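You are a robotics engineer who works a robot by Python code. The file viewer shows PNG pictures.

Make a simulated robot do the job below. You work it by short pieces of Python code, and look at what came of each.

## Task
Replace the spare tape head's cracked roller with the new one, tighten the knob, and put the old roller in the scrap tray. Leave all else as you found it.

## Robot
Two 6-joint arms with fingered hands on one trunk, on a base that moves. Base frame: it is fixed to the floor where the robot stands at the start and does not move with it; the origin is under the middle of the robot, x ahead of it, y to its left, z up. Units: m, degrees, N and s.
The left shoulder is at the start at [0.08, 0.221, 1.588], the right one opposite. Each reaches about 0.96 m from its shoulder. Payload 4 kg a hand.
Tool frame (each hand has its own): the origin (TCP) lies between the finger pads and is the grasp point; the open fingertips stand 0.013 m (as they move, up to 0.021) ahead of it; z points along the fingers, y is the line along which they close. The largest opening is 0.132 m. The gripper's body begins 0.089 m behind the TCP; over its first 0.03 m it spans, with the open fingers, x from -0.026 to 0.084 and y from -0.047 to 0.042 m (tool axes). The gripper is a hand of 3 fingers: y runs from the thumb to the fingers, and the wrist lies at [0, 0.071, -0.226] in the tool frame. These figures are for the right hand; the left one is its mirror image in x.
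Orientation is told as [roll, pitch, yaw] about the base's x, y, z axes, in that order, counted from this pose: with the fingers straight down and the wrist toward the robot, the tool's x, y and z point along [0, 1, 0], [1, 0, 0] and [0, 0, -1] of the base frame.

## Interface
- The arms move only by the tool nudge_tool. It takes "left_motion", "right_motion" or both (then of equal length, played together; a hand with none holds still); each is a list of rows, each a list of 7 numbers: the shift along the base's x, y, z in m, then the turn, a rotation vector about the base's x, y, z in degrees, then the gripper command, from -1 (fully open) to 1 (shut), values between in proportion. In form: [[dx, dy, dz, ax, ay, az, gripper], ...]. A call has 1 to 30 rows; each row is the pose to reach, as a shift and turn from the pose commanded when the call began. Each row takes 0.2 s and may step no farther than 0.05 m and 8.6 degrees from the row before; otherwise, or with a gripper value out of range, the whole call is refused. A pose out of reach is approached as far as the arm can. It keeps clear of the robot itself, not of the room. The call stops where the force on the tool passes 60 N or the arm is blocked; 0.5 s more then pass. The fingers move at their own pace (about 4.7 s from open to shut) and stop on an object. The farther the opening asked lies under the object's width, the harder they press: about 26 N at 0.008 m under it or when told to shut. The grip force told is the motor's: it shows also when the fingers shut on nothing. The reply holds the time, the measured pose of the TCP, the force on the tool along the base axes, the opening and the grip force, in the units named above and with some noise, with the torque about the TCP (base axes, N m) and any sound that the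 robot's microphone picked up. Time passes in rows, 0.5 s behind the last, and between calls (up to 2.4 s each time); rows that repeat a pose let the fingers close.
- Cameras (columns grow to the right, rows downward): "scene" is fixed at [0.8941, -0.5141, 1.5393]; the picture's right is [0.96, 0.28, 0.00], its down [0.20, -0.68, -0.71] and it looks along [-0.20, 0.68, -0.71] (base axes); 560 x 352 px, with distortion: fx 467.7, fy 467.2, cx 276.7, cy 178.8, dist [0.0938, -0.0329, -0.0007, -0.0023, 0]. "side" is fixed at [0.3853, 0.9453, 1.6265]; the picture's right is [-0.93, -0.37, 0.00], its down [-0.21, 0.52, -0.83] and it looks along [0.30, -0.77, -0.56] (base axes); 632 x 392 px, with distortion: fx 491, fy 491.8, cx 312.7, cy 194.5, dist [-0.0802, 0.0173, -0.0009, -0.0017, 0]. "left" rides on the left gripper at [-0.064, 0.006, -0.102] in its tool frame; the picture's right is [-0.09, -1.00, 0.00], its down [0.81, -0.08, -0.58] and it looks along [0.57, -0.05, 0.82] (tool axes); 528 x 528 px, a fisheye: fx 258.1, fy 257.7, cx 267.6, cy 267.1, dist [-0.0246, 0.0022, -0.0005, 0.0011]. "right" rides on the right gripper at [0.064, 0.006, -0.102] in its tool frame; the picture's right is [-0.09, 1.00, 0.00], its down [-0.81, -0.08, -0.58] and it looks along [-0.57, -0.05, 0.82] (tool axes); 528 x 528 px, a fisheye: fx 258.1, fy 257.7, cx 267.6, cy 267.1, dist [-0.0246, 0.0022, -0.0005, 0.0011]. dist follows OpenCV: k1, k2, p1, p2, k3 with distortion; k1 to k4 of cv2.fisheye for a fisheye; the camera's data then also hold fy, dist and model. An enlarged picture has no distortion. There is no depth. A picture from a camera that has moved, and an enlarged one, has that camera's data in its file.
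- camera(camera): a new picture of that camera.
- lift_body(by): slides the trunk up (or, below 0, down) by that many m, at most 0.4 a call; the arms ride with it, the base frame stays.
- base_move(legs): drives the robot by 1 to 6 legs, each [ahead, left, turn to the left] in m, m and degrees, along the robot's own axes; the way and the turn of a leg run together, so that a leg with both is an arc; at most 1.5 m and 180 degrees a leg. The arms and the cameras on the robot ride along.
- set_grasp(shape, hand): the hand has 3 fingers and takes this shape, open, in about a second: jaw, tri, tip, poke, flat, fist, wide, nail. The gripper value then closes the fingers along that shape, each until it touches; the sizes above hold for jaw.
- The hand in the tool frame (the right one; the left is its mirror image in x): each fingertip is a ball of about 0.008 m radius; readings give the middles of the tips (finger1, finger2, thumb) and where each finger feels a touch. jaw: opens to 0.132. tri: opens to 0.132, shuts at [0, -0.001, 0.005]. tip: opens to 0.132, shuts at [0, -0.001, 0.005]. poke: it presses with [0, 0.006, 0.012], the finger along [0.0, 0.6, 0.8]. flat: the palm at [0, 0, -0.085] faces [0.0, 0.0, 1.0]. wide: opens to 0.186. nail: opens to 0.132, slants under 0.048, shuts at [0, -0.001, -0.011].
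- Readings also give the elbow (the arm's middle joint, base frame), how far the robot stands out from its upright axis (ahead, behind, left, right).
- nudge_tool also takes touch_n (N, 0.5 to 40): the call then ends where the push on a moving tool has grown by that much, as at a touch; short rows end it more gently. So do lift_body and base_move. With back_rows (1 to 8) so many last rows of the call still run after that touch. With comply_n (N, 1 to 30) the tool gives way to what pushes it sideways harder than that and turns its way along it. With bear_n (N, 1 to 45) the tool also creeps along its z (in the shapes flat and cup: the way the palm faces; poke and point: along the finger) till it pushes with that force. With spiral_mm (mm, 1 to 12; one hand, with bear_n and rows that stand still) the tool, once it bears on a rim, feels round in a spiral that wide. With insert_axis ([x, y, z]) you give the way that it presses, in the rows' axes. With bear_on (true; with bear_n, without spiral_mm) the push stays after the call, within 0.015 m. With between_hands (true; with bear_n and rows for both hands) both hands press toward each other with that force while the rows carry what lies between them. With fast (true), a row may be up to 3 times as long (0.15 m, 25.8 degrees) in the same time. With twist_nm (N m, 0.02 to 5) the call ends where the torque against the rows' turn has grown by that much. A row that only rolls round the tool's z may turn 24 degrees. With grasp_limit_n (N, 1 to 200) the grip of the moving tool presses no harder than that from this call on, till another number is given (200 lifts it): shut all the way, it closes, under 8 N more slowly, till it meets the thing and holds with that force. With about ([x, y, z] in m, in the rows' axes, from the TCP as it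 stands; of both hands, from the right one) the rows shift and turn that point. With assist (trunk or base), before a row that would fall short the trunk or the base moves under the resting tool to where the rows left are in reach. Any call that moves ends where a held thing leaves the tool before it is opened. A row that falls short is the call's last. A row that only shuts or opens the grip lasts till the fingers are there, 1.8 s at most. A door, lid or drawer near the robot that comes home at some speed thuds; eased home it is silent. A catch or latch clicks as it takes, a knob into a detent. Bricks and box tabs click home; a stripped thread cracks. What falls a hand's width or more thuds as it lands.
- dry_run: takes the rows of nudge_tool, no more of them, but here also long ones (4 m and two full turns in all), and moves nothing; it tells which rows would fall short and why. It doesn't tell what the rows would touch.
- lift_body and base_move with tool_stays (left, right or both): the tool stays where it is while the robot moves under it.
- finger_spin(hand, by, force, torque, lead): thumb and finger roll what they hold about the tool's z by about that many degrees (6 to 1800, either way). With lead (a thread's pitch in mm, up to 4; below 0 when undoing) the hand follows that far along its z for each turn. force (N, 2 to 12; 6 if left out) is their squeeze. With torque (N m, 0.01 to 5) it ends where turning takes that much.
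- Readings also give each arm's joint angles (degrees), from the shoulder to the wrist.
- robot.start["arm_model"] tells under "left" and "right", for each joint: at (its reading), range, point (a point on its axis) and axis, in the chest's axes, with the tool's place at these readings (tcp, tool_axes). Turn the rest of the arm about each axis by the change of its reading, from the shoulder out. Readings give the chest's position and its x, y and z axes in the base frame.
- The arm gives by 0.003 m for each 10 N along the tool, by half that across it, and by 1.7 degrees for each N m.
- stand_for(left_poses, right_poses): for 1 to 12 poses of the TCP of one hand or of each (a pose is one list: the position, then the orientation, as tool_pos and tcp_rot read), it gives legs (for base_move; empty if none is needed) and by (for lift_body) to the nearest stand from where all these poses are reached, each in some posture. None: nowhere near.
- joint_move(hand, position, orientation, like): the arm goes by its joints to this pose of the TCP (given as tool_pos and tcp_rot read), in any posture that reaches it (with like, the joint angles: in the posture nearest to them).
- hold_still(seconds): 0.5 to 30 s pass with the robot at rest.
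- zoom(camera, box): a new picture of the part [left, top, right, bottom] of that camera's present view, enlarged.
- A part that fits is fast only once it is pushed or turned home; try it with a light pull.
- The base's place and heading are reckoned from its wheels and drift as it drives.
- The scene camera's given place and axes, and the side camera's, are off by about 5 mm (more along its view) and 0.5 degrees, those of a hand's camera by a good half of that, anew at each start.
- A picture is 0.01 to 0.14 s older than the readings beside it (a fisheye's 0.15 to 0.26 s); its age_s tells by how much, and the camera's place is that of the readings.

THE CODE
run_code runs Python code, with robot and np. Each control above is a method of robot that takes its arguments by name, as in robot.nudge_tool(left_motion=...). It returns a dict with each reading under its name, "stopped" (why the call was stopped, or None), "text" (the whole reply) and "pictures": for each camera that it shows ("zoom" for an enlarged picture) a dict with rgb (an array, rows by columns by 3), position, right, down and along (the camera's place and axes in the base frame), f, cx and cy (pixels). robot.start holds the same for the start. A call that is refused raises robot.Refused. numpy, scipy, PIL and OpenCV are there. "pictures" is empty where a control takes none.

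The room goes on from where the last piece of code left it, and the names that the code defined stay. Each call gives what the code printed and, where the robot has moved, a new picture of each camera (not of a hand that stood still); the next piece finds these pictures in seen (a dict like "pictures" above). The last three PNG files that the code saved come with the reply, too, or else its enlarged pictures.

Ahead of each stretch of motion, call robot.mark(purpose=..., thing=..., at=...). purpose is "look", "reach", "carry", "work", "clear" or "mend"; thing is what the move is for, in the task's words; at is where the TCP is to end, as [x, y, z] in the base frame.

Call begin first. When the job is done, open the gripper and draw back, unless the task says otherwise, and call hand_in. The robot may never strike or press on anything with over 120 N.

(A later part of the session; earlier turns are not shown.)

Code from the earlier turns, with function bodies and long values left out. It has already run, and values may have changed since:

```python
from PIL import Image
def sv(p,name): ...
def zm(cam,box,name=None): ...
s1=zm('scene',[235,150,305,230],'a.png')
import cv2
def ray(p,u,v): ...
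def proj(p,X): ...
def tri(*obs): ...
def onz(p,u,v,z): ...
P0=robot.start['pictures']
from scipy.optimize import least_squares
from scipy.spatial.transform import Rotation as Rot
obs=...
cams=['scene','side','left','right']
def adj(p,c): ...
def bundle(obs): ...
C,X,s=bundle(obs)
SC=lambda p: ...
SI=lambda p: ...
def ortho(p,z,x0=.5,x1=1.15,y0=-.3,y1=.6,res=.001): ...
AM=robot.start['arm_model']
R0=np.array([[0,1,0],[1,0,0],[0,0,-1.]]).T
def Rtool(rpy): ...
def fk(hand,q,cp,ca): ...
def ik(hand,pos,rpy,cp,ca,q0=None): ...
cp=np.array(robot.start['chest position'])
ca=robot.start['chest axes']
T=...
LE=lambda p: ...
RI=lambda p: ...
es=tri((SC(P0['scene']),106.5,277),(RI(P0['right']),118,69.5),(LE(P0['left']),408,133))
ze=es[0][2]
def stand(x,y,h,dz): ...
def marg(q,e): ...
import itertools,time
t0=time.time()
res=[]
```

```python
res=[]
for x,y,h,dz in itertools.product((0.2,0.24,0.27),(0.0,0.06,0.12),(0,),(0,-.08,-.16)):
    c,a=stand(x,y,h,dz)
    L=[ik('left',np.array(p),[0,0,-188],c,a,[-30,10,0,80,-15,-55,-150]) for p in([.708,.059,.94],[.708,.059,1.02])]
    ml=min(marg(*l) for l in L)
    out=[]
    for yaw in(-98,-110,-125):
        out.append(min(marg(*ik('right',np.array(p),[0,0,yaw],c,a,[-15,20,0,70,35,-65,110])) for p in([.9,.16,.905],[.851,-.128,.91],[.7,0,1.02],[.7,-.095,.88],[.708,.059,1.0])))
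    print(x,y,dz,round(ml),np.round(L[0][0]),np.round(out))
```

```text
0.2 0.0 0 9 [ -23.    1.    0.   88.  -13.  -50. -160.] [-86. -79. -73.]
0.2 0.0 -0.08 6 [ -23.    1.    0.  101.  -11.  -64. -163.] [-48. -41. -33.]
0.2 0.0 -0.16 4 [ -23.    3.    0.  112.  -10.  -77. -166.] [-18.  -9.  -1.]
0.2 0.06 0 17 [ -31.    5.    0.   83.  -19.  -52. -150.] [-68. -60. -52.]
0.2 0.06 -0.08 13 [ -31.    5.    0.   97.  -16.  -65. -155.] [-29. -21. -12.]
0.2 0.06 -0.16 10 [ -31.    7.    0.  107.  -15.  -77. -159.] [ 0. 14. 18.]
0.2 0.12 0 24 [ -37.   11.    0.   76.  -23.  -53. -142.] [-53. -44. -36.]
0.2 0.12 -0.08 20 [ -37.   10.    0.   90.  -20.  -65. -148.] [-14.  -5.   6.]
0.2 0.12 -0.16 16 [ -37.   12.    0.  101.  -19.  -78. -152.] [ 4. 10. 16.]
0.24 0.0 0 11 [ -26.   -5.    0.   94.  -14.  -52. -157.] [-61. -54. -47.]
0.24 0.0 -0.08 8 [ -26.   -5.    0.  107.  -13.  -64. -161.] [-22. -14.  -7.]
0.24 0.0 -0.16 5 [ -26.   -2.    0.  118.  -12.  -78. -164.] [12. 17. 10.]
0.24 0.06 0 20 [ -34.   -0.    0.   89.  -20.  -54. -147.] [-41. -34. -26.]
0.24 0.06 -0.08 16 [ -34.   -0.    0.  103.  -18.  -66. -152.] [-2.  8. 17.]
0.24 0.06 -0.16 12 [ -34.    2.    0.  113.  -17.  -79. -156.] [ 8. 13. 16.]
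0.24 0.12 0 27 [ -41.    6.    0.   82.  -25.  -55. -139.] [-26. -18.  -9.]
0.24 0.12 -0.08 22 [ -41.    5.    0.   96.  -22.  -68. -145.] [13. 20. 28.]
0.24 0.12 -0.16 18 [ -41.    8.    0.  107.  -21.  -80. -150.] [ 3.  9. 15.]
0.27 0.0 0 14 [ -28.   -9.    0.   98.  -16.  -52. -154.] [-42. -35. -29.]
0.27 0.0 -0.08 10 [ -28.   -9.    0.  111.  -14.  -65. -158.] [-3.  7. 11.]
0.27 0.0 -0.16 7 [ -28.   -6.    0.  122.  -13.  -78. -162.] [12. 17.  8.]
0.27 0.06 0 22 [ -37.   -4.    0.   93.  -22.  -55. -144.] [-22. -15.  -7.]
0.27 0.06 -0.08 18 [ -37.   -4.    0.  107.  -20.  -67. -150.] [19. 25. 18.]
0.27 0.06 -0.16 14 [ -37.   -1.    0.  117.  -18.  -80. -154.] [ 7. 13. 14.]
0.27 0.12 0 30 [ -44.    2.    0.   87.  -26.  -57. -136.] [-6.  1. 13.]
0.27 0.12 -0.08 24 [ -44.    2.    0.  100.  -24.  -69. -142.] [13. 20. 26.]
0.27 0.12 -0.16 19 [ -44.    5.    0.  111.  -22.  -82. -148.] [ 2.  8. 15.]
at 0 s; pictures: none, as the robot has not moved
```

```python
ST=dict(robot.start)
def upd(r,show=True):
    ST.update({k:v for k,v in r.items() if k!='pictures'})
    if show: print(r['text'])
    return r
def G(gap): return float(np.clip(1-gap/0.066,-1,1))
GR={'left':-1.,'right':-1.}
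def pos(h): return np.array(ST[h+'_tool_pos'],float)
def rotm(h): return Rot.from_euler('xyz',ST[h+'_tcp_rot'],degrees=True)
def trap(n,a=.22):
    t=(np.arange(n)+.5)/n;v=np.minimum(1,np.minimum(t,1-t)/a);return np.cumsum(v)/v.sum()
def sstep(s,a,b):
    t=np.clip((s-a)/(b-a),0,1);return t*t*(3-2*t)
n=30;s=trap(n);t=(np.arange(n)+1)/n
dR=np.array([0.45,-0.11,1.13])-pos('right');dL=np.array([0.49,0.23,1.13])-pos('left')
sr=np.r_[trap(22),np.ones(8)]
rowsR=[[*(dR*sstep(t[i],.15,1)),0,0,-115*sr[i],-1] for i in range(n)]
rowsL=[[*(dL*sstep(t[i],.15,1)),0,0,-188*s[i],-1] for i in range(n)]
rowsR=np.array(rowsR).tolist();rowsL=np.array(rowsL).tolist()
print(np.abs(np.diff(188*s)).max())
print(robot.dry_run(left_motion=rowsL,right_motion=rowsR)['text'])
qL=None;qR=None
for i in range(0,30,3):
    qL,e=ik('left',pos('left')+rowsL[i][:3],[0,0,rowsL[i][5]],*stand(0,0,0,0),qL)
    qR,e2=ik('right',pos('right')+rowsR[i][:3],[0,0,rowsR[i][5]],*stand(0,0,0,0),qR)
    print(i,np.round(qL),round(e,3),np.round(qR),round(e2,3))
```

```text
8.025873221216045
left hand would fall short: row 8, 9, 10, 26, 27, 28, 29, 30 (row 8: joint 5 at its end (1 is at the shoulder); short by 0.007 m and 8.0 degrees; another posture of the arm reaches the last pose; with assist the robot looks for a place from which the rows are in reach)
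left fingertips at the last pose, as now bent (base frame): [[0.414, 0.252, 1.127], [0.411, 0.228, 1.127], [0.56, 0.219, 1.128]]
right fingertips at the last pose, as now bent (base frame): [[0.427, -0.182, 1.126], [0.405, -0.172, 1.126], [0.479, -0.042, 1.127]]
0 [  -0.   51.    0.   22.   -0. -114.   -0.] 0.0 [  -2.   44.    0.   32.    2. -116.    3.] 0.0
3 [  -1.   51.    0.   23.   -6. -114.   -9.] 0.0 [  -1.   43.    0.   33.    8. -116.   13.] 0.0
6 [  -3.   45.    0.   36.  -19. -116.  -29.] 0.0 [   1.   39.    0.   43.   21. -116.   33.] 0.0
9 [  -6.   35.    0.   54.  -32. -115.  -55.] 0.0 [   2.   30.    0.   59.   32. -115.   56.] 0.0
12 [  -7.   26.    0.   72.  -40. -109.  -80.] 0.0 [   2.   22.    0.   76.   39. -110.   78.] 0.0
15 [  -8.   17.    0.   89.  -41.  -99. -103.] 0.0 [   1.   13.    0.   91.   41. -102.   99.] 0.0
18 [  -7.    9.    0.  102.  -34.  -90. -126.] 0.0 [ -1.   6.   0. 105.  37. -94. 118.] 0.0
21 [  -4.    3.    0.  113.  -21.  -82. -150.] 0.0 [ -4.   2.   0. 113.  34. -93. 128.] 0.0
24 [  -1.   -1.    0.  120.   -6.  -80. -172.] 0.006 [ -6.  -0.   0. 119.  33. -95. 131.] 0.0
27 [  -6.   -3.    0.  123.   -7.  -79. -172.] 0.061 [ -8.  -1.   0. 122.  33. -96. 134.] 0.0
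at 0 s; pictures: scene, side
```

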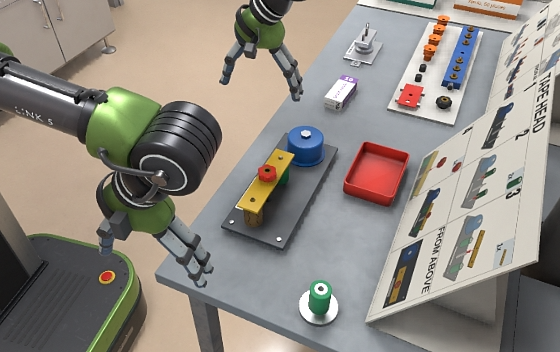

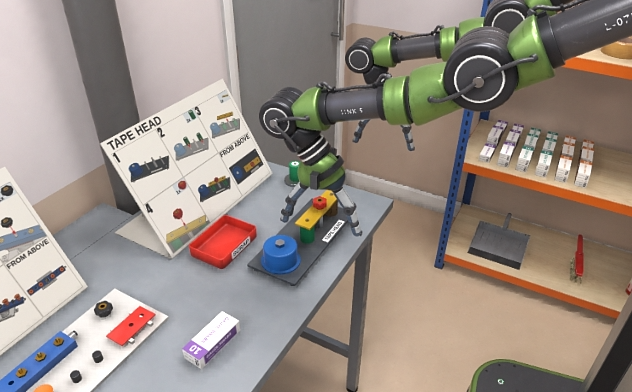

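```python
n=26;t=(np.arange(n)+1)/n
sr=np.r_[trap(18),np.ones(8)];sl=np.r_[trap(22,.15),np.ones(4)]
rowsR=np.array([[*(dR*sstep(t[i],.2,1)),0,0,-115*sr[i],-1] for i in range(n)]).tolist()
rowsL=np.array([[*(dL*sstep(t[i],.22,1)),0,0,-150*sl[i],-1] for i in range(n)]).tolist()
d=robot.dry_run(left_motion=rowsL,right_motion=rowsR)['text'];print(d)
if 'fall short' not in d:
    robot.mark(purpose='reach',thing='knob',at=[0.70,-0.01,1.05])
    r=upd(robot.nudge_tool(left_motion=rowsL,right_motion=rowsR))
```

```text
every row is in reach
left fingertips at the last pose, as now bent (base frame): [[0.416, 0.203, 1.127], [0.428, 0.182, 1.127], [0.551, 0.267, 1.128]]
right fingertips at the last pose, as now bent (base frame): [[0.427, -0.182, 1.126], [0.405, -0.172, 1.126], [0.479, -0.042, 1.127]]
time_s: 6.7
left_tool_pos: [0.487, 0.2306, 1.1328]
left_tcp_rot: [-0.1, 0.0, -149.9]
left_force: [0.6, -1.0, 0.3]
left_torque: [-0.01, 0.01, 0.03]
left_finger_gap: 0.1319
left_grip_force: 0.1
left_shape: jaw
left_fingertips: [[-0.012, 0.0738, 0.0048], [0.0121, 0.0737, 0.0061], [0.0002, -0.0748, 0.0035]]
left_joint angles: [-4.6, -0.8, 0.0, 122.4, -21.7, -87.1, -151.0]
left_elbow: [0.1126, 0.2179, 1.2125]
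right_tool_pos: [0.4469, -0.1096, 1.1331]
right_tcp_rot: [0.1, -0.1, -114.9]
right_force: [-0.4, 0.2, -0.1]
right_torque: [0.02, 0.0, -0.05]
right_finger_gap: 0.1321
right_grip_force: 0.1
right_shape: jaw
right_fingertips: [[0.0116, 0.0737, 0.0045], [-0.0123, 0.0742, 0.0052], [-0.0003, -0.0752, 0.0038]]
right_joint angles: [-8.0, -1.6, 0.0, 123.2, 32.8, -95.9, 133.9]
right_elbow: [0.1082, -0.217, 1.2112]
left joints allow a turn about the tool's z of: [20.0, -50.0]
right joints allow a turn about the tool's z of: [40.0, -30.0]
trunk travel left (down, up): [-0.84, 0.0]
robot x, y, heading: [-0.0014, 0.0004, -0.3]
stands out: [0.565, 0.29, 0.308, 0.302]
chest position: [0.0027, 0.0005, 1.5872]
chest axes: [[1.0, 0.0, -0.0017], [0.0, 1.0, -0.0001], [0.0017, 0.0001, 1.0]]
at 7 s; pictures: scene, right, left, side
```

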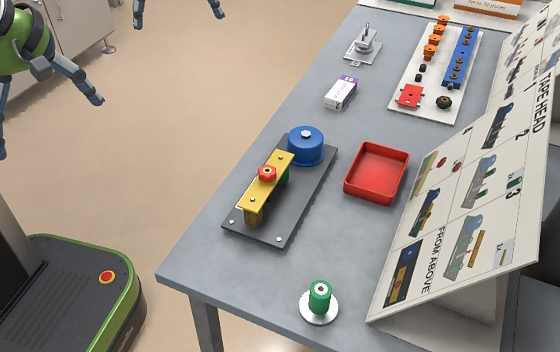

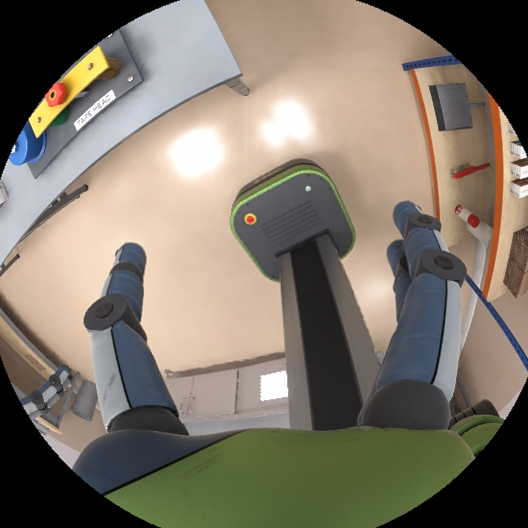

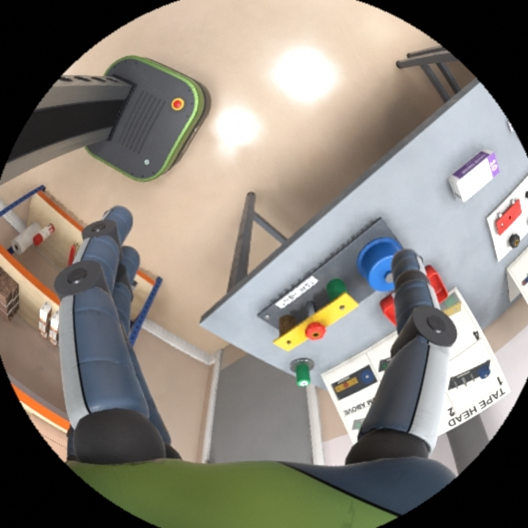

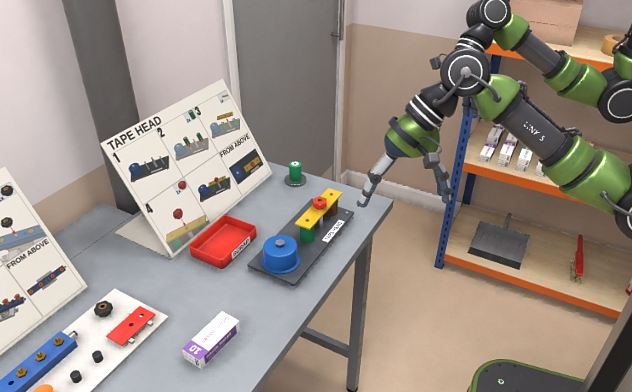

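```python
ref_side=zm('side',[285,180,355,250],'ref_side.png');ref_scene=zm('scene',[235,150,305,230])
robot.mark(purpose='reach',thing='knob',at=[0.70,-0.01,1.05])
r=upd(robot.base_move(legs=[[0.25,0.10,0]]),False);print(r['stopped'])
r=upd(robot.lift_body(by=-0.08),False);print(r['stopped'])
r=upd(robot.set_grasp(shape='tip',hand='right'))
```

```text
None
None
time_s: 12.0
left_tool_pos: [0.7433, 0.328, 1.0516]
left_tcp_rot: [-0.1, 0.0, -150.0]
left_force: [0.0, 0.1, -0.6]
left_torque: [0.0, 0.02, -0.03]
left_finger_gap: 0.1319
left_grip_force: 0.1
left_shape: jaw
left_fingertips: [[-0.012, 0.0738, 0.0048], [0.0121, 0.0737, 0.0061], [0.0002, -0.0748, 0.0035]]
left_joint angles: [-4.6, -0.9, 0.0, 122.5, -21.7, -87.2, -151.0]
left_elbow: [0.3682, 0.3185, 1.1319]
right_tool_pos: [0.7035, -0.0113, 1.0522]
right_tcp_rot: [0.1, -0.1, -115.0]
right_force: [-0.3, -0.4, -0.2]
right_torque: [-0.01, 0.0, 0.0]
right_finger_gap: 0.1321
right_grip_force: 0.1
right_shape: tip
right_fingertips: [[0.0116, 0.0737, 0.0045], [-0.0123, 0.0742, 0.0052], [-0.0003, -0.0752, 0.0038]]
right_joint angles: [-8.1, -1.6, 0.0, 123.3, 32.8, -95.9, 134.0]
right_elbow: [0.3663, -0.1183, 1.1321]
trunk travel left (down, up): [-0.76, 0.08]
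robot x, y, heading: [0.257, 0.1007, -0.2]
stands out: [0.565, 0.29, 0.308, 0.302]
chest position: [0.2602, 0.1005, 1.5078]
chest axes: [[1.0, -0.0017, -0.0017], [0.0017, 1.0, -0.0001], [0.0017, 0.0001, 1.0]]
at 12 s; pictures: scene, right, left, side, ref_side.png
```

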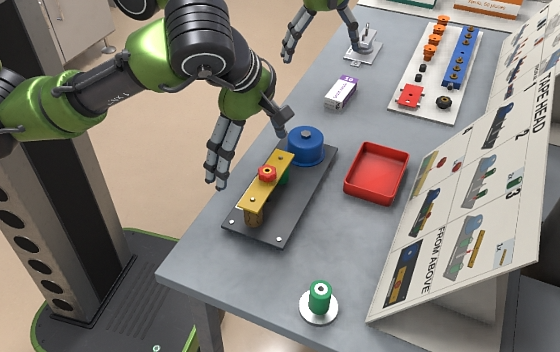

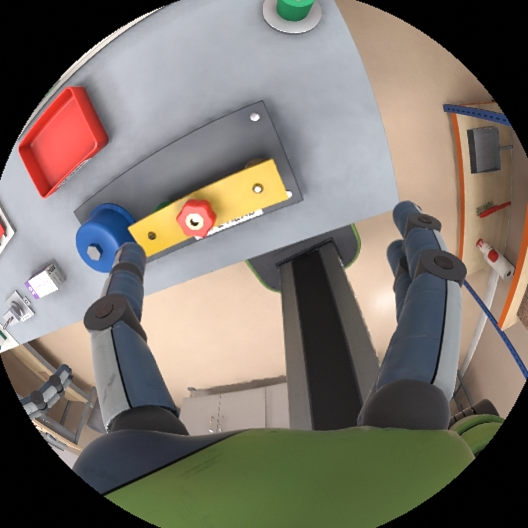

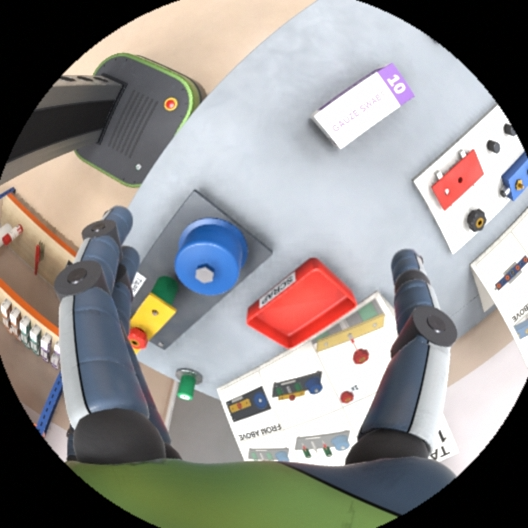

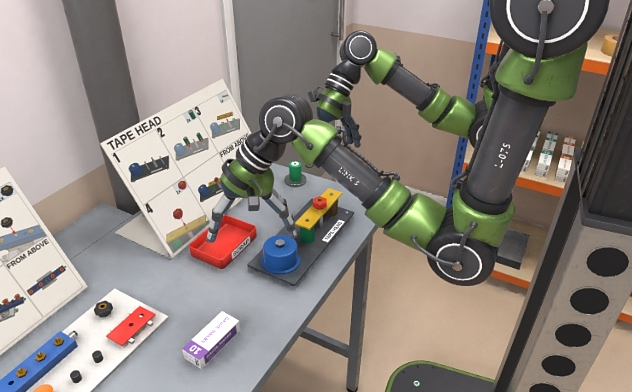

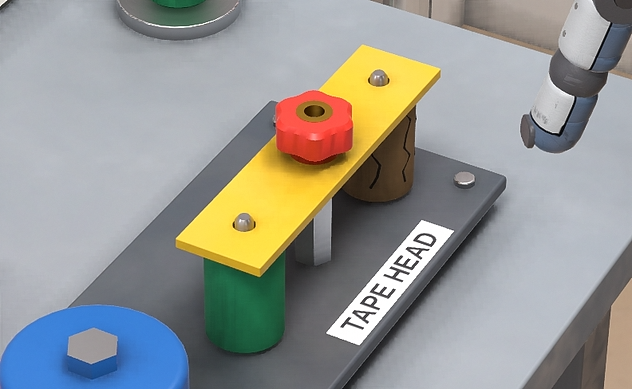

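```python
P1=dict(seen);ST1=dict(ST)
ra=zm('right',[135,150,295,270],'a.png')
rb=zm('right',[60,80,310,280],'b.png')
la=zm('left',[120,190,290,410],'c.png')
for nm,p in(('ra',ra),('rb',rb),('la',la)):
    print(nm,{k:np.round(proj(p,v)[0],1).tolist() for k,v in X.items()})
```

```text
ra {'knob': [245.4, 338.8], 'pinG': [104.7, 379.0], 'pinB': [426.4, 248.7], 'pc_far_G': [18.2, 347.3], 'pc_near_G': [94.5, 438.0], 'hex': [-123.1, 422.0], 'bp_far_L': [-237.7, 270.4], 'bp_near_L': [-14.9, 495.9], 'riv_near': [513.8, 260.8], 'riv_far': [415.1, -6.8], 'new': [611.6, -922.9], 'bp_near_R': [558.5, 275.9], 'bp_far_R': [436.2, -76.8], 'tabc': [871.5, 280.7]}
rb {'knob': [377.5, 412.2], 'pinG': [316.7, 429.5], 'pinB': [455.6, 373.3], 'pc_far_G': [279.4, 415.9], 'pc_near_G': [312.3, 455.0], 'hex': [218.3, 448.1], 'bp_far_L': [168.9, 382.6], 'bp_near_L': [265.1, 480.0], 'riv_near': [493.4, 378.5], 'riv_far': [450.7, 262.9], 'new': [535.6, -132.7], 'bp_near_R': [512.7, 385.0], 'bp_far_R': [459.9, 232.7], 'tabc': [647.9, 387.1]}
la {'knob': [136.1, 332.7], 'pinG': [191.5, 265.5], 'pinB': [110.2, 351.1], 'pc_far_G': [240.5, 257.9], 'pc_near_G': [181.6, 224.6], 'hex': [301.4, 184.2], 'bp_far_L': [431.5, 143.2], 'bp_near_L': [273.9, 15.5], 'riv_near': [94.4, 282.2], 'riv_far': [201.6, 331.9], 'new': [244.1, 451.8], 'bp_near_R': [72.4, 280.1], 'bp_far_R': [209.9, 341.7], 'tabc': [-36.8, 302.0]}
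at 12 s; pictures: a.png, b.png, c.png
```

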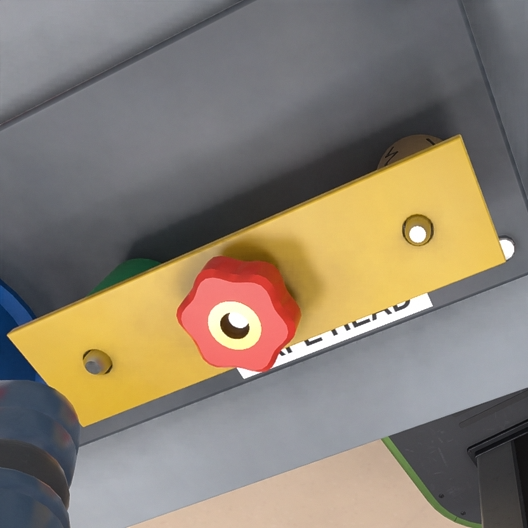

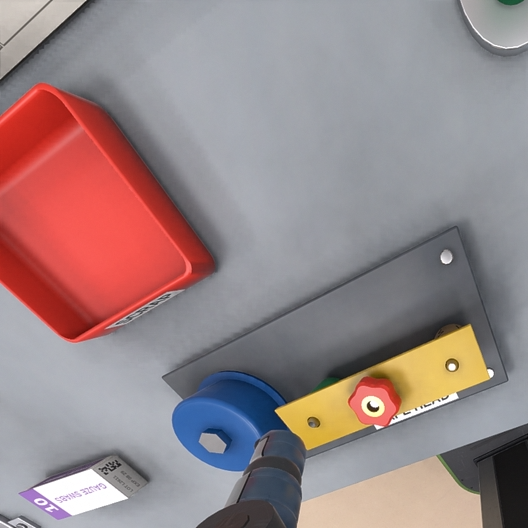

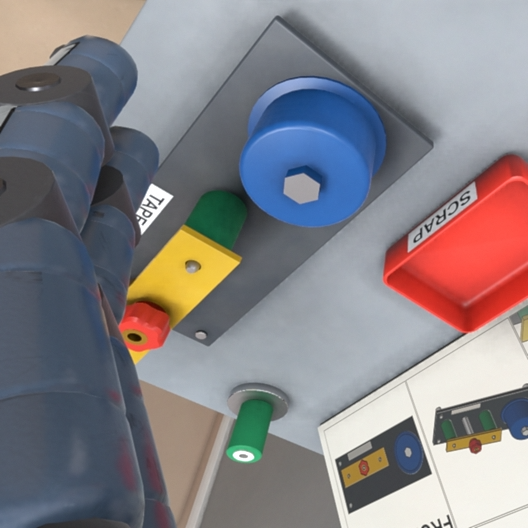

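```python
def adjh(p,c):  # error in the camera's own axes
    q=dict(p);A=np.array([p['right'],p['down'],p['along']]).T
    B=A@Rot.from_rotvec(c[3:]).as_matrix()
    q['position']=np.array(p['position'])+A@c[:3];q['right'],q['down'],q['along']=B.T
    return q
def drift(p,d):
    q=dict(p);R=Rot.from_euler('z',d[2]).as_matrix();o=np.array([.25,.1,0])
    q['position']=R@(np.array(p['position'])-o)+o+[d[0],d[1],0]
    for k in('right','down','along'):q[k]=R@np.array(p[k])
    return q
def cam(c,p,Cc=None,D=None):
    Cc=CC if Cc is None else Cc;D=DD if D is None else D
    if c in('scene','side'): return drift(adj(p,Cc[cams.index(c)]),D)
    if c in('left','right'): return drift(adjh(p,Cc[cams.index(c)]),D)
    return adjh(p,Cc[2 if c=='L' else 3])
def add(n,*o): obs.setdefault(n,[]).extend(o)
add('knob',('R',ra,235,325.5),('L',la,135,338))
add('pinG',('R',ra,94,367),('L',la,192,268))
add('pinB',('R',ra,417.5,233.5))
add('pc_far_G',('R',ra,7,335),('L',la,241,261))
add('pc_near_G',('L',la,182,227))
add('pc_far_B',('R',ra,460,138),('scene',s1,225,273),('side',ref_side,362,44))
add('pc_near_B',('R',ra,506,263),('scene',s1,135,241),('side',ref_side,440,69))
add('hex',('R',rb,212,443),('L',la,301.5,188))
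add('riv_far',('R',rb,447,257),('L',la,201,335))
add('riv_near',('side',ref_side,464.5,178))
add('bp_far_L',('R',rb,162,377),('L',la,433,146))
add('bp_near_L',('L',la,277,16))
add('bp_far_R',('R',rb,456,226),('L',la,209,346))
add('bp_near_R',('R',rb,508,380),('side',ref_side,506,177))
add('new',('L',la,243.5,455.5))
def bundle2():
    global CC,DD,X
    names=list(obs)
    X0=np.array([X[n] if n in X else tri(*[o[1:] for o in obs[n]])[0] for n in names])
    pics={};
    for n in names:
        for c,p,u,v in obs[n]: pics[id(p)]=(c,p)
    loc={}
    for n in names:
        for j,(c,p,u,v) in enumerate(obs[n]):
            loc[n,j]=np.array([p['right'],p['down'],p['along']])@ray(p,u,v)[1]
    def res(x,det=False):
        Cc=x[:24].reshape(4,6);D=x[24:27];Xs=x[27:].reshape(-1,3);r=[];dd=[]
        for i,c in enumerate(cams):
            s=1 if i<2 else .55
            r+=list(Cc[i,:3]/(0.004*s));r+=list(Cc[i,3:]/np.radians(0.4*s))
        r+=[D[0]/.004,D[1]/.004,D[2]/np.radians(.3)]
        Q={k:cam(c,p,Cc,D) for k,(c,p) in pics.items()}
        for n,Xn in zip(names,Xs):
            for j,(c,p,u,v) in enumerate(obs[n]):
                q=Q[id(p)];d=np.array([q['right'],q['down'],q['along']]).T@loc[n,j]
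                w=Xn-q['position'];e=w-d*(d@w)/(d@d)
                r+=list(e/(0.0009 if n.startswith(('bp','tab')) else 0.0004));dd.append((n,c,round(1000*np.linalg.norm(e),1)))
        return dd if det else np.array(r)
    s=least_squares(res,np.r_[np.zeros(27),X0.ravel()],x_scale=1e-3,loss='soft_l1',f_scale=2)
    CC=s.x[:24].reshape(4,6);DD=s.x[24:27];X=dict(zip(names,s.x[27:].reshape(-1,3)))
    sd=np.sqrt(np.diag(np.linalg.inv(s.jac.T@s.jac)))[27:].reshape(-1,3)
    print('cost',s.cost,'drift',DD);print(np.c_[CC[:,:3],np.degrees(CC[:,3:])])
    for (k,v),e in zip(X.items(),sd):print(k,v,np.round(e*1000,1))
    print([d for d in res(s.x,True) if d[2]>.7])
bundle2()
```

```text
cost 15.533515336659804 drift [ 0.0016  0.0022 -0.0031]
[[-0.0001 -0.0021  0.0034 -0.0295 -0.3046  0.3986]
 [-0.0036 -0.0042 -0.0029  0.2843  0.2962 -0.1794]
 [-0.0006 -0.0003  0.0025  0.0395  0.1468 -0.0489]
 [ 0.0008  0.0026 -0.0006  0.0273  0.3813 -0.0895]]
knob [0.7101 0.0583 0.9561] [1.3 1.3 1.7]
pinG [0.7182 0.1179 0.939 ] [1.3 1.3 1.7]
pinB [ 0.7016 -0.0001  0.9394] [1.3 1.3 1.8]
pc_far_G [0.7408 0.1369 0.9351] [1.2 1.2 1.7]
pc_near_G [0.7015 0.1424 0.9348] [1.3 1.3 1.7]
hex [0.746  0.2076 0.9326] [1.2 1.2 1.7]
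bp_far_L [0.8105 0.2449 0.8775] [1.3 1.3 1.9]
bp_near_L [0.6887 0.2624 0.8772] [1.3 1.3 2. ]
riv_near [ 0.6641 -0.0154  0.8815] [1.4 1.4 1.8]
riv_far [ 0.7578 -0.0285  0.8813] [1.3 1.3 1.8]
new [ 0.853  -0.1282  0.9187] [1.3 1.3 1.9]
bp_near_R [ 0.6485 -0.0274  0.8778] [1.5 1.4 2. ]
bp_far_R [ 0.77   -0.0438  0.8781] [1.4 1.4 2. ]
tabc [ 0.5719 -0.1414  0.8608] [1.6 1.6 2.2]
pc_far_B [ 0.7181 -0.0245  0.9355] [1.3 1.3 1.8]
pc_near_B [ 0.6789 -0.0189  0.9355] [1.4 1.3 1.8]
[]
at 12 s; pictures: none, as the robot has not moved
```

```python
def path(h,wps,yaw=None,gap=None,n=None,rp=(0,0),gwin=(0,.7),rwin=(0,1),step=.03,rad=.03):
    """rows through the waypoints with rounded corners"""
    p0=pos(h);W=[p0]+[np.array(w,float) for w in wps];pts=[W[0]]
    for i in range(1,len(W)-1):
        a,b,c=W[i-1],W[i],W[i+1];la_,lc=np.linalg.norm(b-a),np.linalg.norm(c-b)
        r=min(rad,la_*.5,lc*.5);A=b+(a-b)/la_*r;B=b+(c-b)/lc*r
        pts+=[(1-u)**2*A+2*u*(1-u)*b+u*u*B for u in np.linspace(0,1,9)]
    pts=np.array(pts+[W[-1]]);L=np.r_[0,np.cumsum(np.linalg.norm(np.diff(pts,axis=0),axis=1)+1e-9)]
    rv=np.zeros(3) if yaw is None else (Rot.from_euler('xyz',[*rp,yaw],degrees=True)*rotm(h).inv()).as_rotvec(degrees=True)
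    if n is None: n=int(min(30,max(2,np.ceil(L[-1]/step*1.3),np.ceil(np.linalg.norm(rv)*1.5/8.3/(rwin[1]-rwin[0])))))
    s=trap(n)*L[-1];t=(np.arange(n)+1)/n;g0=GR[h];g1=g0 if gap is None else G(gap)
    rows=[[*(np.array([np.interp(s[i],L,pts[:,k]) for k in range(3)])-p0),*(rv*sstep(t[i],*rwin)),g0+(g1-g0)*np.clip((t[i]-gwin[0])/(gwin[1]-gwin[0]),0,1)] for i in range(n)]
    rows=np.array(rows);rows[:,6]=np.clip(rows[:,6],-1,1)
    return rows.tolist()
def brief(r,hands=('left','right')):
    print('stopped:',r['stopped'])
    for l in r['text'].split('\n'):
        if l.startswith(('chest','stands','robot x','trunk')) or 'elbow' in l: continue
        if l.startswith('left') and 'left' not in hands: continue
        if l.startswith('right') and 'right' not in hands: continue
        print(l)
def go(left=None,right=None,quiet=False,**kw):
    a={}
    if left is not None:a['left_motion']=left
    if right is not None:a['right_motion']=right
    r=upd(robot.nudge_tool(**a,**kw),False)
    hs=[h for h,m in(('left',left),('right',right)) if m is not None]
    for h in hs: GR[h]=a[h+'_motion'][-1][6]
    if quiet: print(r['stopped'],*[(h,r[h+'_tool_pos'],r[h+'_force'],r[h+'_finger_gap']) for h in hs],*[l for l in r['text'].split('\n') if 'sound' in l or 'heard' in l])
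    else: brief(r,hs)
    return r
for uv in((300,318),(268,371),(208,368),(177,318),(205,277),(262,277)):
    w=onz(cam('R',ra),*uv,.954)-X['knob'];print(np.round(np.degrees(np.arctan2(w[1],w[0]))),np.linalg.norm(w[:2]))
robot.mark(purpose='reach',thing='knob',at=[0.710,0.0585,0.958])
r=go(right=path('right',[[.710,.0585,.992]],yaw=-115,gap=.058,n=13,gwin=(0,.9)))
rc=zm('right',[190,160,350,320],'a.png');sa=zm('scene',[225,120,315,200],'b.png');sb=zm('side',[290,165,350,225],'c.png')
```

```text
-116.0 0.019390398091648116
173.0 0.0181194388716378
113.0 0.019391912510580454
55.0 0.017781685874105876
-5.0 0.01580199335400446
-65.0 0.01725172425285612
stopped: None
time_s: 15.2
right_tool_pos: [0.7107, 0.0592, 0.992]
right_tcp_rot: [0.1, -0.1, -115.0]
right_force: [0.2, 0.2, -0.2]
right_torque: [0.01, 0.03, 0.0]
right_finger_gap: 0.056
right_grip_force: 0.1
right_shape: tip
right_fingertips: [[0.0122, 0.0355, 0.0055], [-0.0117, 0.0366, 0.0049], [-0.0003, -0.0364, 0.0035]]
right_joint angles: [-18.8, -1.6, 0.0, 112.4, 27.9, -81.8, 136.9]
right joints allow a turn about the tool's z of: [30.0, -50.0]
at 15 s; pictures: scene, right, side, a.png, b.png, c.png
```

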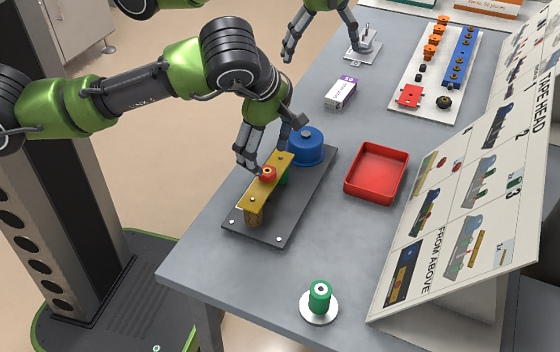

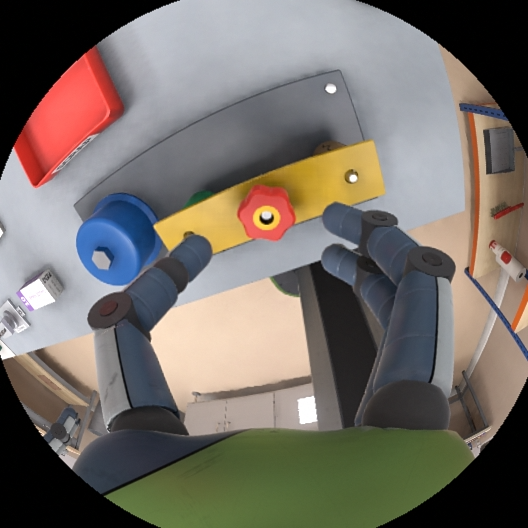

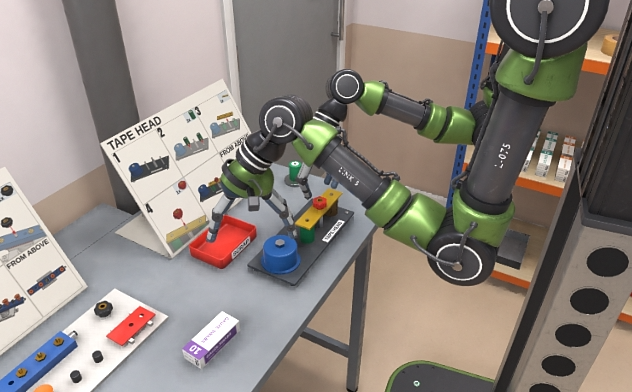

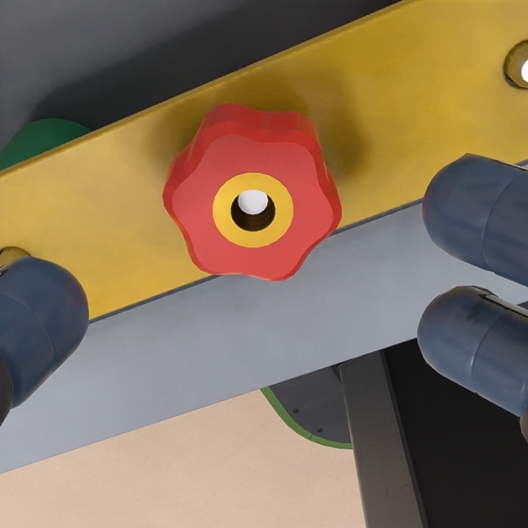

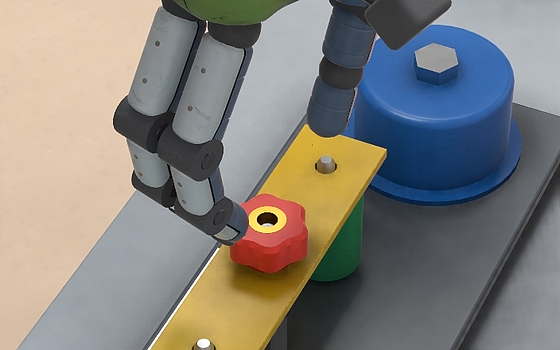

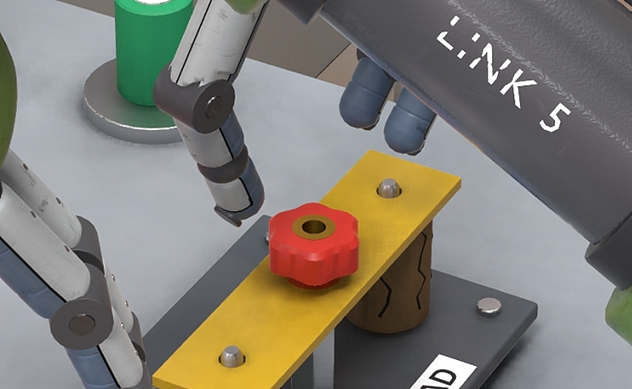

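```python
rd=zm('right',[300,55,400,210],'d.png')
def tips(h): return pos(h)+(rotm(h).as_matrix()@R0@np.array(ST[h+'_fingertips']).T).T
def draw(q,balls=(),pts=(),circ=(),name='a.png',sc=1):
    im=cv2.resize(q['rgb'],None,fx=sc,fy=sc,interpolation=cv2.INTER_CUBIC).copy()
    f=lambda P:np.round(((proj(q,P)+.5)*sc-.5)*16).astype(np.int32)
    for b in balls:
        d=b-q['position'];d/=np.linalg.norm(d);e1=np.cross(d,[0,0,1]);e1/=np.linalg.norm(e1);e2=np.cross(d,e1)
        cv2.polylines(im,[f([b+.008*(np.cos(a)*e1+np.sin(a)*e2) for a in np.linspace(0,6.283,40)])],True,(0,255,255),1,cv2.LINE_AA,4)
    for c,rr in circ:
        cv2.polylines(im,[f([np.array(c)+rr*np.array([np.cos(a),np.sin(a),0]) for a in np.linspace(0,6.283,60)])],True,(255,0,255),1,cv2.LINE_AA,4)
    for p in pts:
        u=f(p)[0];cv2.circle(im,(int(u[0]),int(u[1])),24,(0,0,255),-1,cv2.LINE_AA,4)
    Image.fromarray(im).save(name)
add('knob',('R',rc,253,210))
bundle2()
for q,nm in((cam('R',rc),'a.png'),(cam('scene',sa),'b.png'),(cam('side',sb),'c.png')):
    draw(q,tips('right'),[X['knob']],[(X['knob']-[0,0,.002],.018),(X['knob']-[0,0,.014],.018)],nm)
```

```text
cost 16.236714452445966 drift [ 0.0017  0.0019 -0.003 ]
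[[-0.0002 -0.0015  0.0035 -0.0596 -0.3076  0.3998]
 [-0.0039 -0.004  -0.003   0.2749  0.2867 -0.1727]
 [-0.0006 -0.0002  0.0025  0.0278  0.1388 -0.0573]
 [ 0.0005  0.0025 -0.0006  0.0223  0.4456 -0.059 ]]
knob [0.7102 0.058  0.9562] [1.3 1.3 1.7]
pinG [0.7182 0.1177 0.939 ] [1.3 1.2 1.7]
pinB [ 0.7016 -0.0002  0.9395] [1.3 1.3 1.8]
pc_far_G [0.7409 0.1368 0.9351] [1.2 1.2 1.7]
pc_near_G [0.7016 0.1423 0.9348] [1.3 1.2 1.7]
hex [0.746  0.2074 0.9325] [1.2 1.2 1.7]
bp_far_L [0.8106 0.2447 0.8774] [1.3 1.2 1.9]
bp_near_L [0.6887 0.2622 0.8771] [1.3 1.3 1.9]
riv_near [ 0.6642 -0.0155  0.8815] [1.4 1.3 1.8]
riv_far [ 0.7579 -0.0286  0.8814] [1.3 1.3 1.8]
new [ 0.8531 -0.1283  0.9188] [1.3 1.3 1.9]
bp_near_R [ 0.6486 -0.0275  0.8778] [1.5 1.4 2. ]
bp_far_R [ 0.7701 -0.0439  0.8782] [1.4 1.4 2. ]
tabc [ 0.572  -0.1415  0.8609] [1.6 1.6 2.2]
pc_far_B [ 0.7182 -0.0246  0.9356] [1.3 1.3 1.8]
pc_near_B [ 0.679  -0.019   0.9355] [1.4 1.3 1.8]
[]
at 15 s; pictures: a.png, b.png, c.png
```

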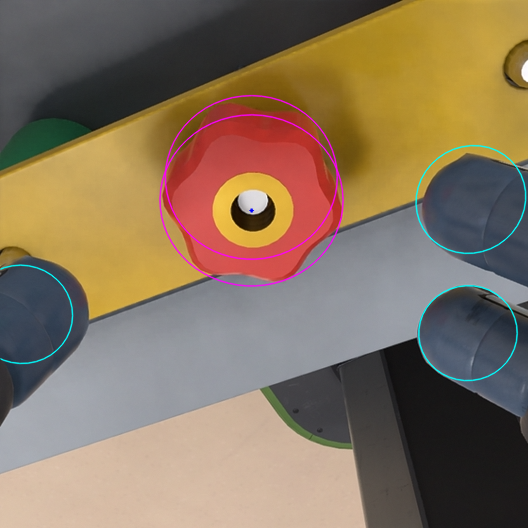

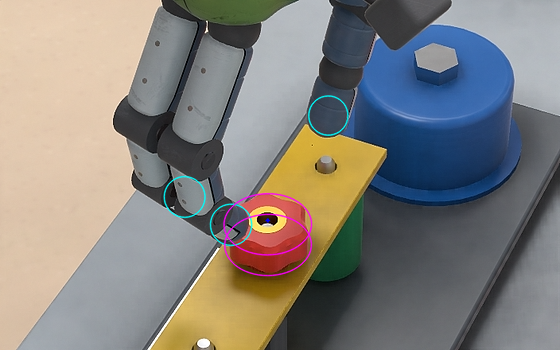

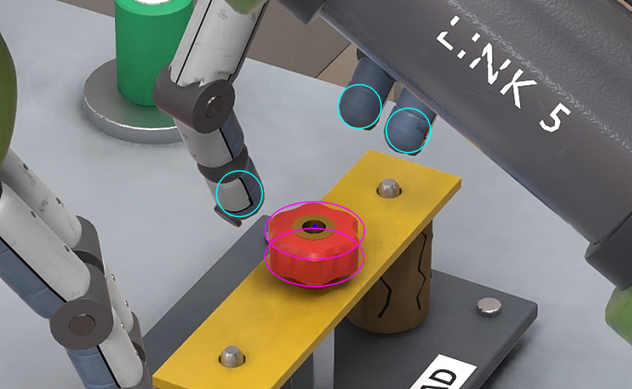

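```python
robot.mark(purpose='reach',thing='knob',at=[0.7102,0.0582,0.954])
r=go(right=path('right',[[.7102,.0582,.954]],yaw=-115,gap=.046,n=5,gwin=(0,1)))
robot.mark(purpose='work',thing='knob',at=[0.7102,0.0582,0.957])
r=upd(robot.finger_spin(hand='right',by=-720,force=10,lead=-1.25),False);brief(r,['right'])
print([k for k in r if k not in robot.start])
rc=zm('right',[190,180,350,340],'a.png');sa=zm('scene',[225,120,315,200],'b.png');sb=zm('side',[290,165,350,225],'c.png')
```

```text
stopped: None
time_s: 16.7
right_tool_pos: [0.7097, 0.0574, 0.9524]
right_tcp_rot: [0.1, -0.1, -115.0]
right_force: [-1.0, -0.1, 0.0]
right_torque: [-0.02, 0.01, 0.0]
right_finger_gap: 0.0467
right_grip_force: 0.1
right_shape: tip
right_fingertips: [[0.0121, 0.0312, 0.0055], [-0.0118, 0.031, 0.0053], [0.0, -0.0319, 0.0042]]
right_joint angles: [-18.8, -2.8, 0.0, 107.3, 28.5, -76.2, 133.9]
right joints allow a turn about the tool's z of: [30.0, -60.0]
stopped: None
time_s: 79.1
right_tool_pos: [0.7107, 0.0564, 0.9544]
right_tcp_rot: [0.1, 0.3, -75.6]
right_force: [0.2, 0.3, -0.5]
right_mean force: [-0.49, 0.36, -0.92]
right_torque: [-0.01, 0.05, 0.03]
right_finger_gap: 0.0373
right_grip_force: 0.0
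right_shape: tip
right_fingertips: [[0.0121, 0.0272, 0.0057], [-0.0119, 0.0262, 0.0065], [-0.0003, -0.0281, 0.004]]
right_joint angles: [-15.7, 3.7, 0.0, 100.1, 41.0, -99.5, 99.8]
fingers rolled: -370.0
strokes: 8
['left_mean force', 'right_mean force', 'fingers rolled', 'strokes']
at 79 s; pictures: scene, right, side, a.png, b.png, c.png
```

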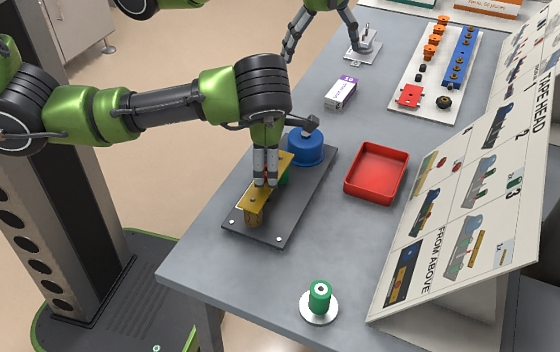

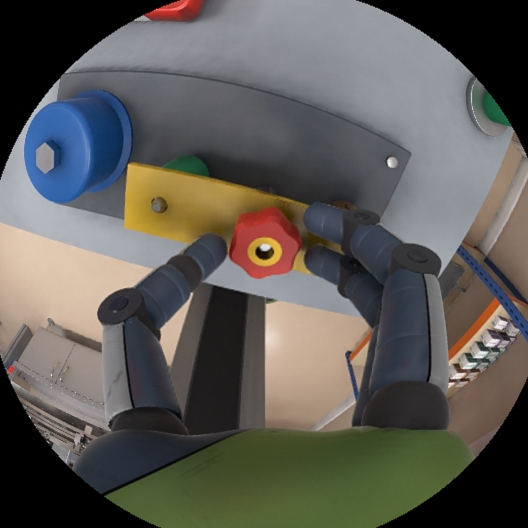

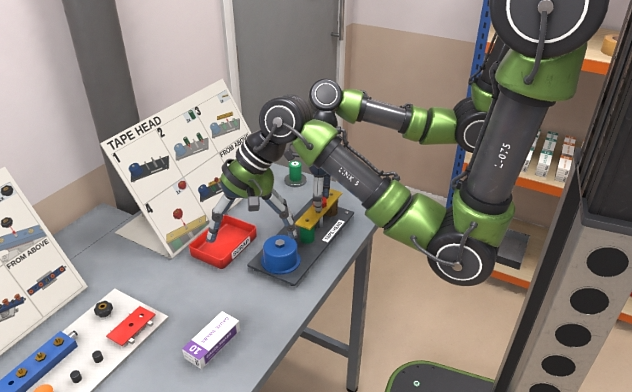

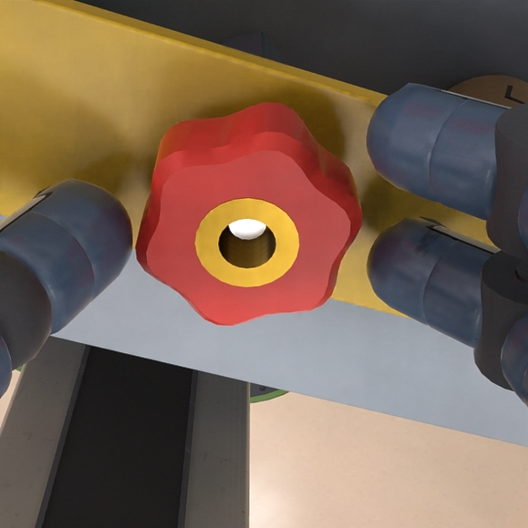

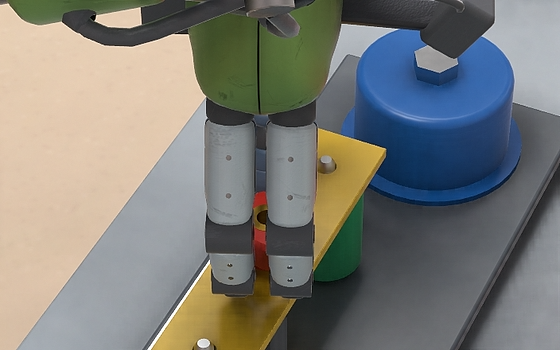

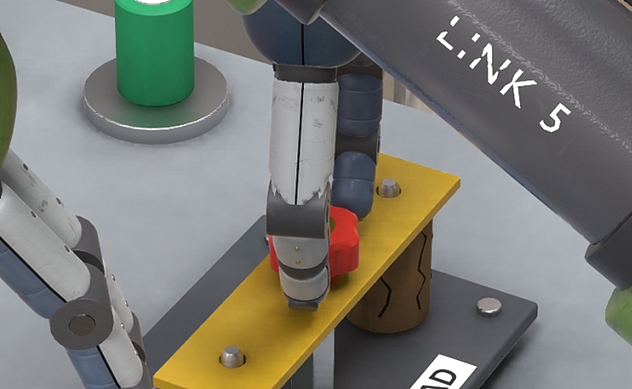

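```python
print(r['text'][-400:])
def onaxis(q,u,v,xy):
    o,d=ray(q,u,v);t=(np.array(xy[:2])-o[:2])@d[:2]/(d[:2]@d[:2]);return o+t*d
print('top',onaxis(cam('R',rc),247,242.5,X['knob']),'stud',onaxis(cam('R',rc),247,221,X['knob']))
print('scene',onaxis(cam('scene',sa),267,216.5,X['knob']))
print(proj(cam('R',seen['right']),[X['pinG'],X['hex'],X['riv_far']]))
```

```text
281, 0.004]]
right_joint angles: [-15.7, 3.7, 0.0, 100.1, 41.0, -99.5, 99.8]
right_elbow: [0.395, -0.1042, 1.136]
trunk travel left (down, up): [-0.76, 0.08]
robot x, y, heading: [0.257, 0.1007, -0.2]
stands out: [0.565, 0.29, 0.308, 0.309]
chest position: [0.2605, 0.1007, 1.5078]
chest axes: [[1.0, -0.0017, -0.0019], [0.0017, 1.0, -0.0002], [0.0019, 0.0002, 1.0]]
fingers rolled: -370.0
strokes: 8
top [0.7104 0.0566 0.9562] stud [0.7103 0.0567 0.9497]
scene [0.7101 0.058  0.9581]
[[153.4011 207.8404]
 [ 42.3292 159.091 ]
 [390.5197 162.3243]]
at 79 s; pictures: none, as the robot has not moved
```

```python
robot.mark(purpose='work',thing='knob',at=[0.7102,0.0582,0.965])
r=upd(robot.finger_spin(hand='right',by=-1800,force=8,lead=-1.25),False);brief(r,['right'])
tot=-370+r['fingers rolled']
rc=zm('right',[190,180,350,340],'a.png');sa=zm('scene',[225,120,315,200],'b.png');sb=zm('side',[290,165,350,225],'c.png')
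```

```text
stopped: None
time_s: 144.7
right_tool_pos: [0.7108, 0.0564, 0.9547]
right_tcp_rot: [0.3, 0.1, -76.0]
right_force: [0.7, -0.1, -0.2]
right_mean force: [-0.34, 0.24, -0.67]
right_torque: [0.01, 0.01, -0.01]
right_finger_gap: 0.0358
right_grip_force: 0.0
right_shape: tip
right_fingertips: [[0.0116, 0.0246, 0.0054], [-0.0118, 0.0254, 0.0044], [0.0006, -0.0269, 0.0042]]
right_joint angles: [-15.8, 3.7, 0.0, 100.2, 40.7, -99.3, 100.2]
fingers rolled: -360.0
strokes: 8
at 145 s; pictures: scene, side, a.png, b.png, c.png
```

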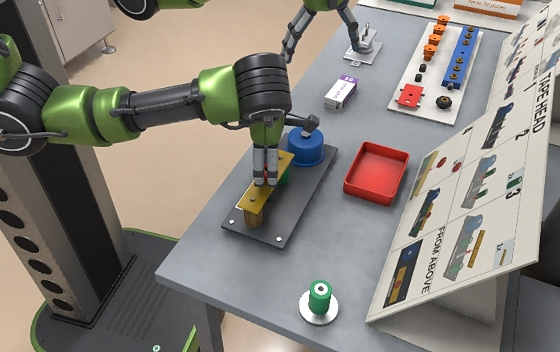

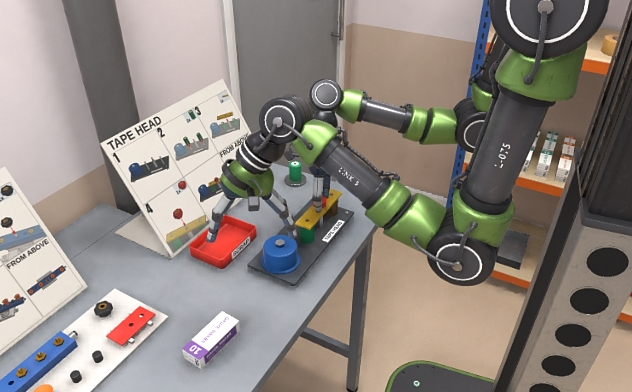

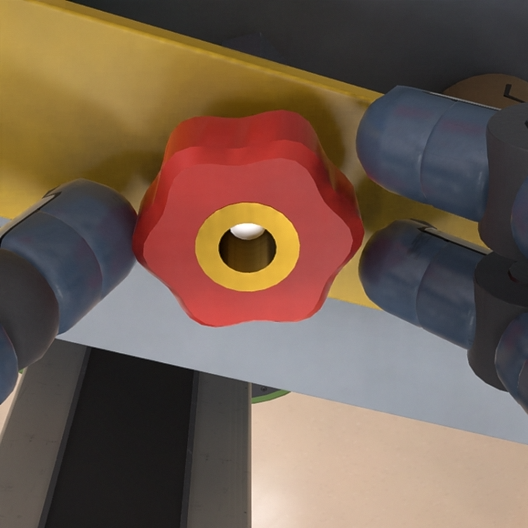

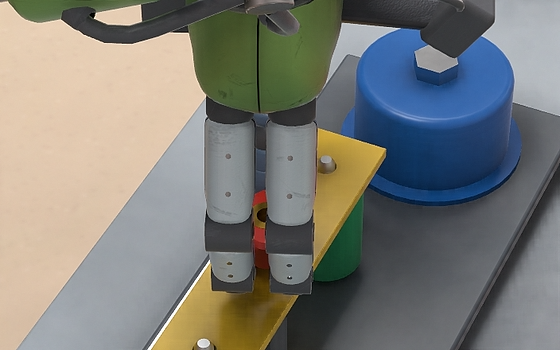

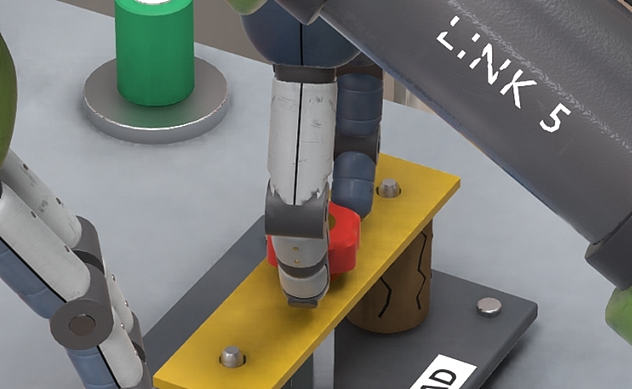

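```python
def brass(p):
    im=p['rgb'].astype(int);hsv=cv2.cvtColor(p['rgb'],cv2.COLOR_RGB2HSV)
    red=(((hsv[...,0]<8)|(hsv[...,0]>170))&(hsv[...,1]>90)&(hsv[...,2]>70)).astype(np.uint8)
    red=cv2.morphologyEx(red,cv2.MORPH_OPEN,np.ones((3,3)))
    cs,hi=cv2.findContours(red,cv2.RETR_CCOMP,cv2.CHAIN_APPROX_NONE)
    hs=[c for c,h in zip(cs,hi[0]) if h[3]>=0 and len(c)>20]
    return cv2.fitEllipse(max(hs,key=cv2.contourArea))
print(brass(rc))
for i in range(2):
    r=upd(robot.finger_spin(hand='right',by=-1800,force=8,lead=-1.25),False)
    tot+=r['fingers rolled']
    rc=zm('right',[190,180,350,340],'a.png')
    print(r['stopped'],tot,r['strokes'],r['right_tool_pos'],r['right_finger_gap'],r['right_grip_force'],brass(rc))
    if r['stopped'] or r['right_grip_force']>1: break
brief(r,['right'])
sa=zm('scene',[225,120,315,200],'b.png');sb=zm('side',[290,165,350,225],'c.png')
```

```text
((247.10231018066406, 246.4764404296875), (91.52088928222656, 107.11670684814453), 90.25811004638672)
None -1090.0 8 [0.7122, 0.057, 0.9558] 0.0371 0.0 ((240.44171142578125, 251.4853973388672), (92.08934020996094, 107.17142486572266), 90.9368667602539)
None -1450.0 8 [0.7099, 0.0562, 0.9571] 0.0339 0.1 ((239.93165588378906, 243.27041625976562), (92.91802215576172, 107.43187713623047), 91.33151245117188)
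stopped: None
time_s: 276.1
right_tool_pos: [0.7099, 0.0562, 0.9571]
right_tcp_rot: [1.1, 0.1, -76.6]
right_force: [0.1, 0.8, -0.4]
right_mean force: [0.05, -0.14, -0.74]
right_torque: [0.01, -0.01, 0.0]
right_finger_gap: 0.0339
right_grip_force: 0.1
right_shape: tip
right_fingertips: [[0.0119, 0.0244, 0.0053], [-0.0121, 0.0237, 0.006], [0.0002, -0.0267, 0.0042]]
right_touch: [-, -, [-0.001, -0.0194, 0.0037]]
right_joint angles: [-15.7, 3.0, 0.0, 101.4, 40.5, -98.7, 100.3]
fingers rolled: -360.0
strokes: 8
at 276 s; pictures: scene, side, a.png, b.png, c.png
```

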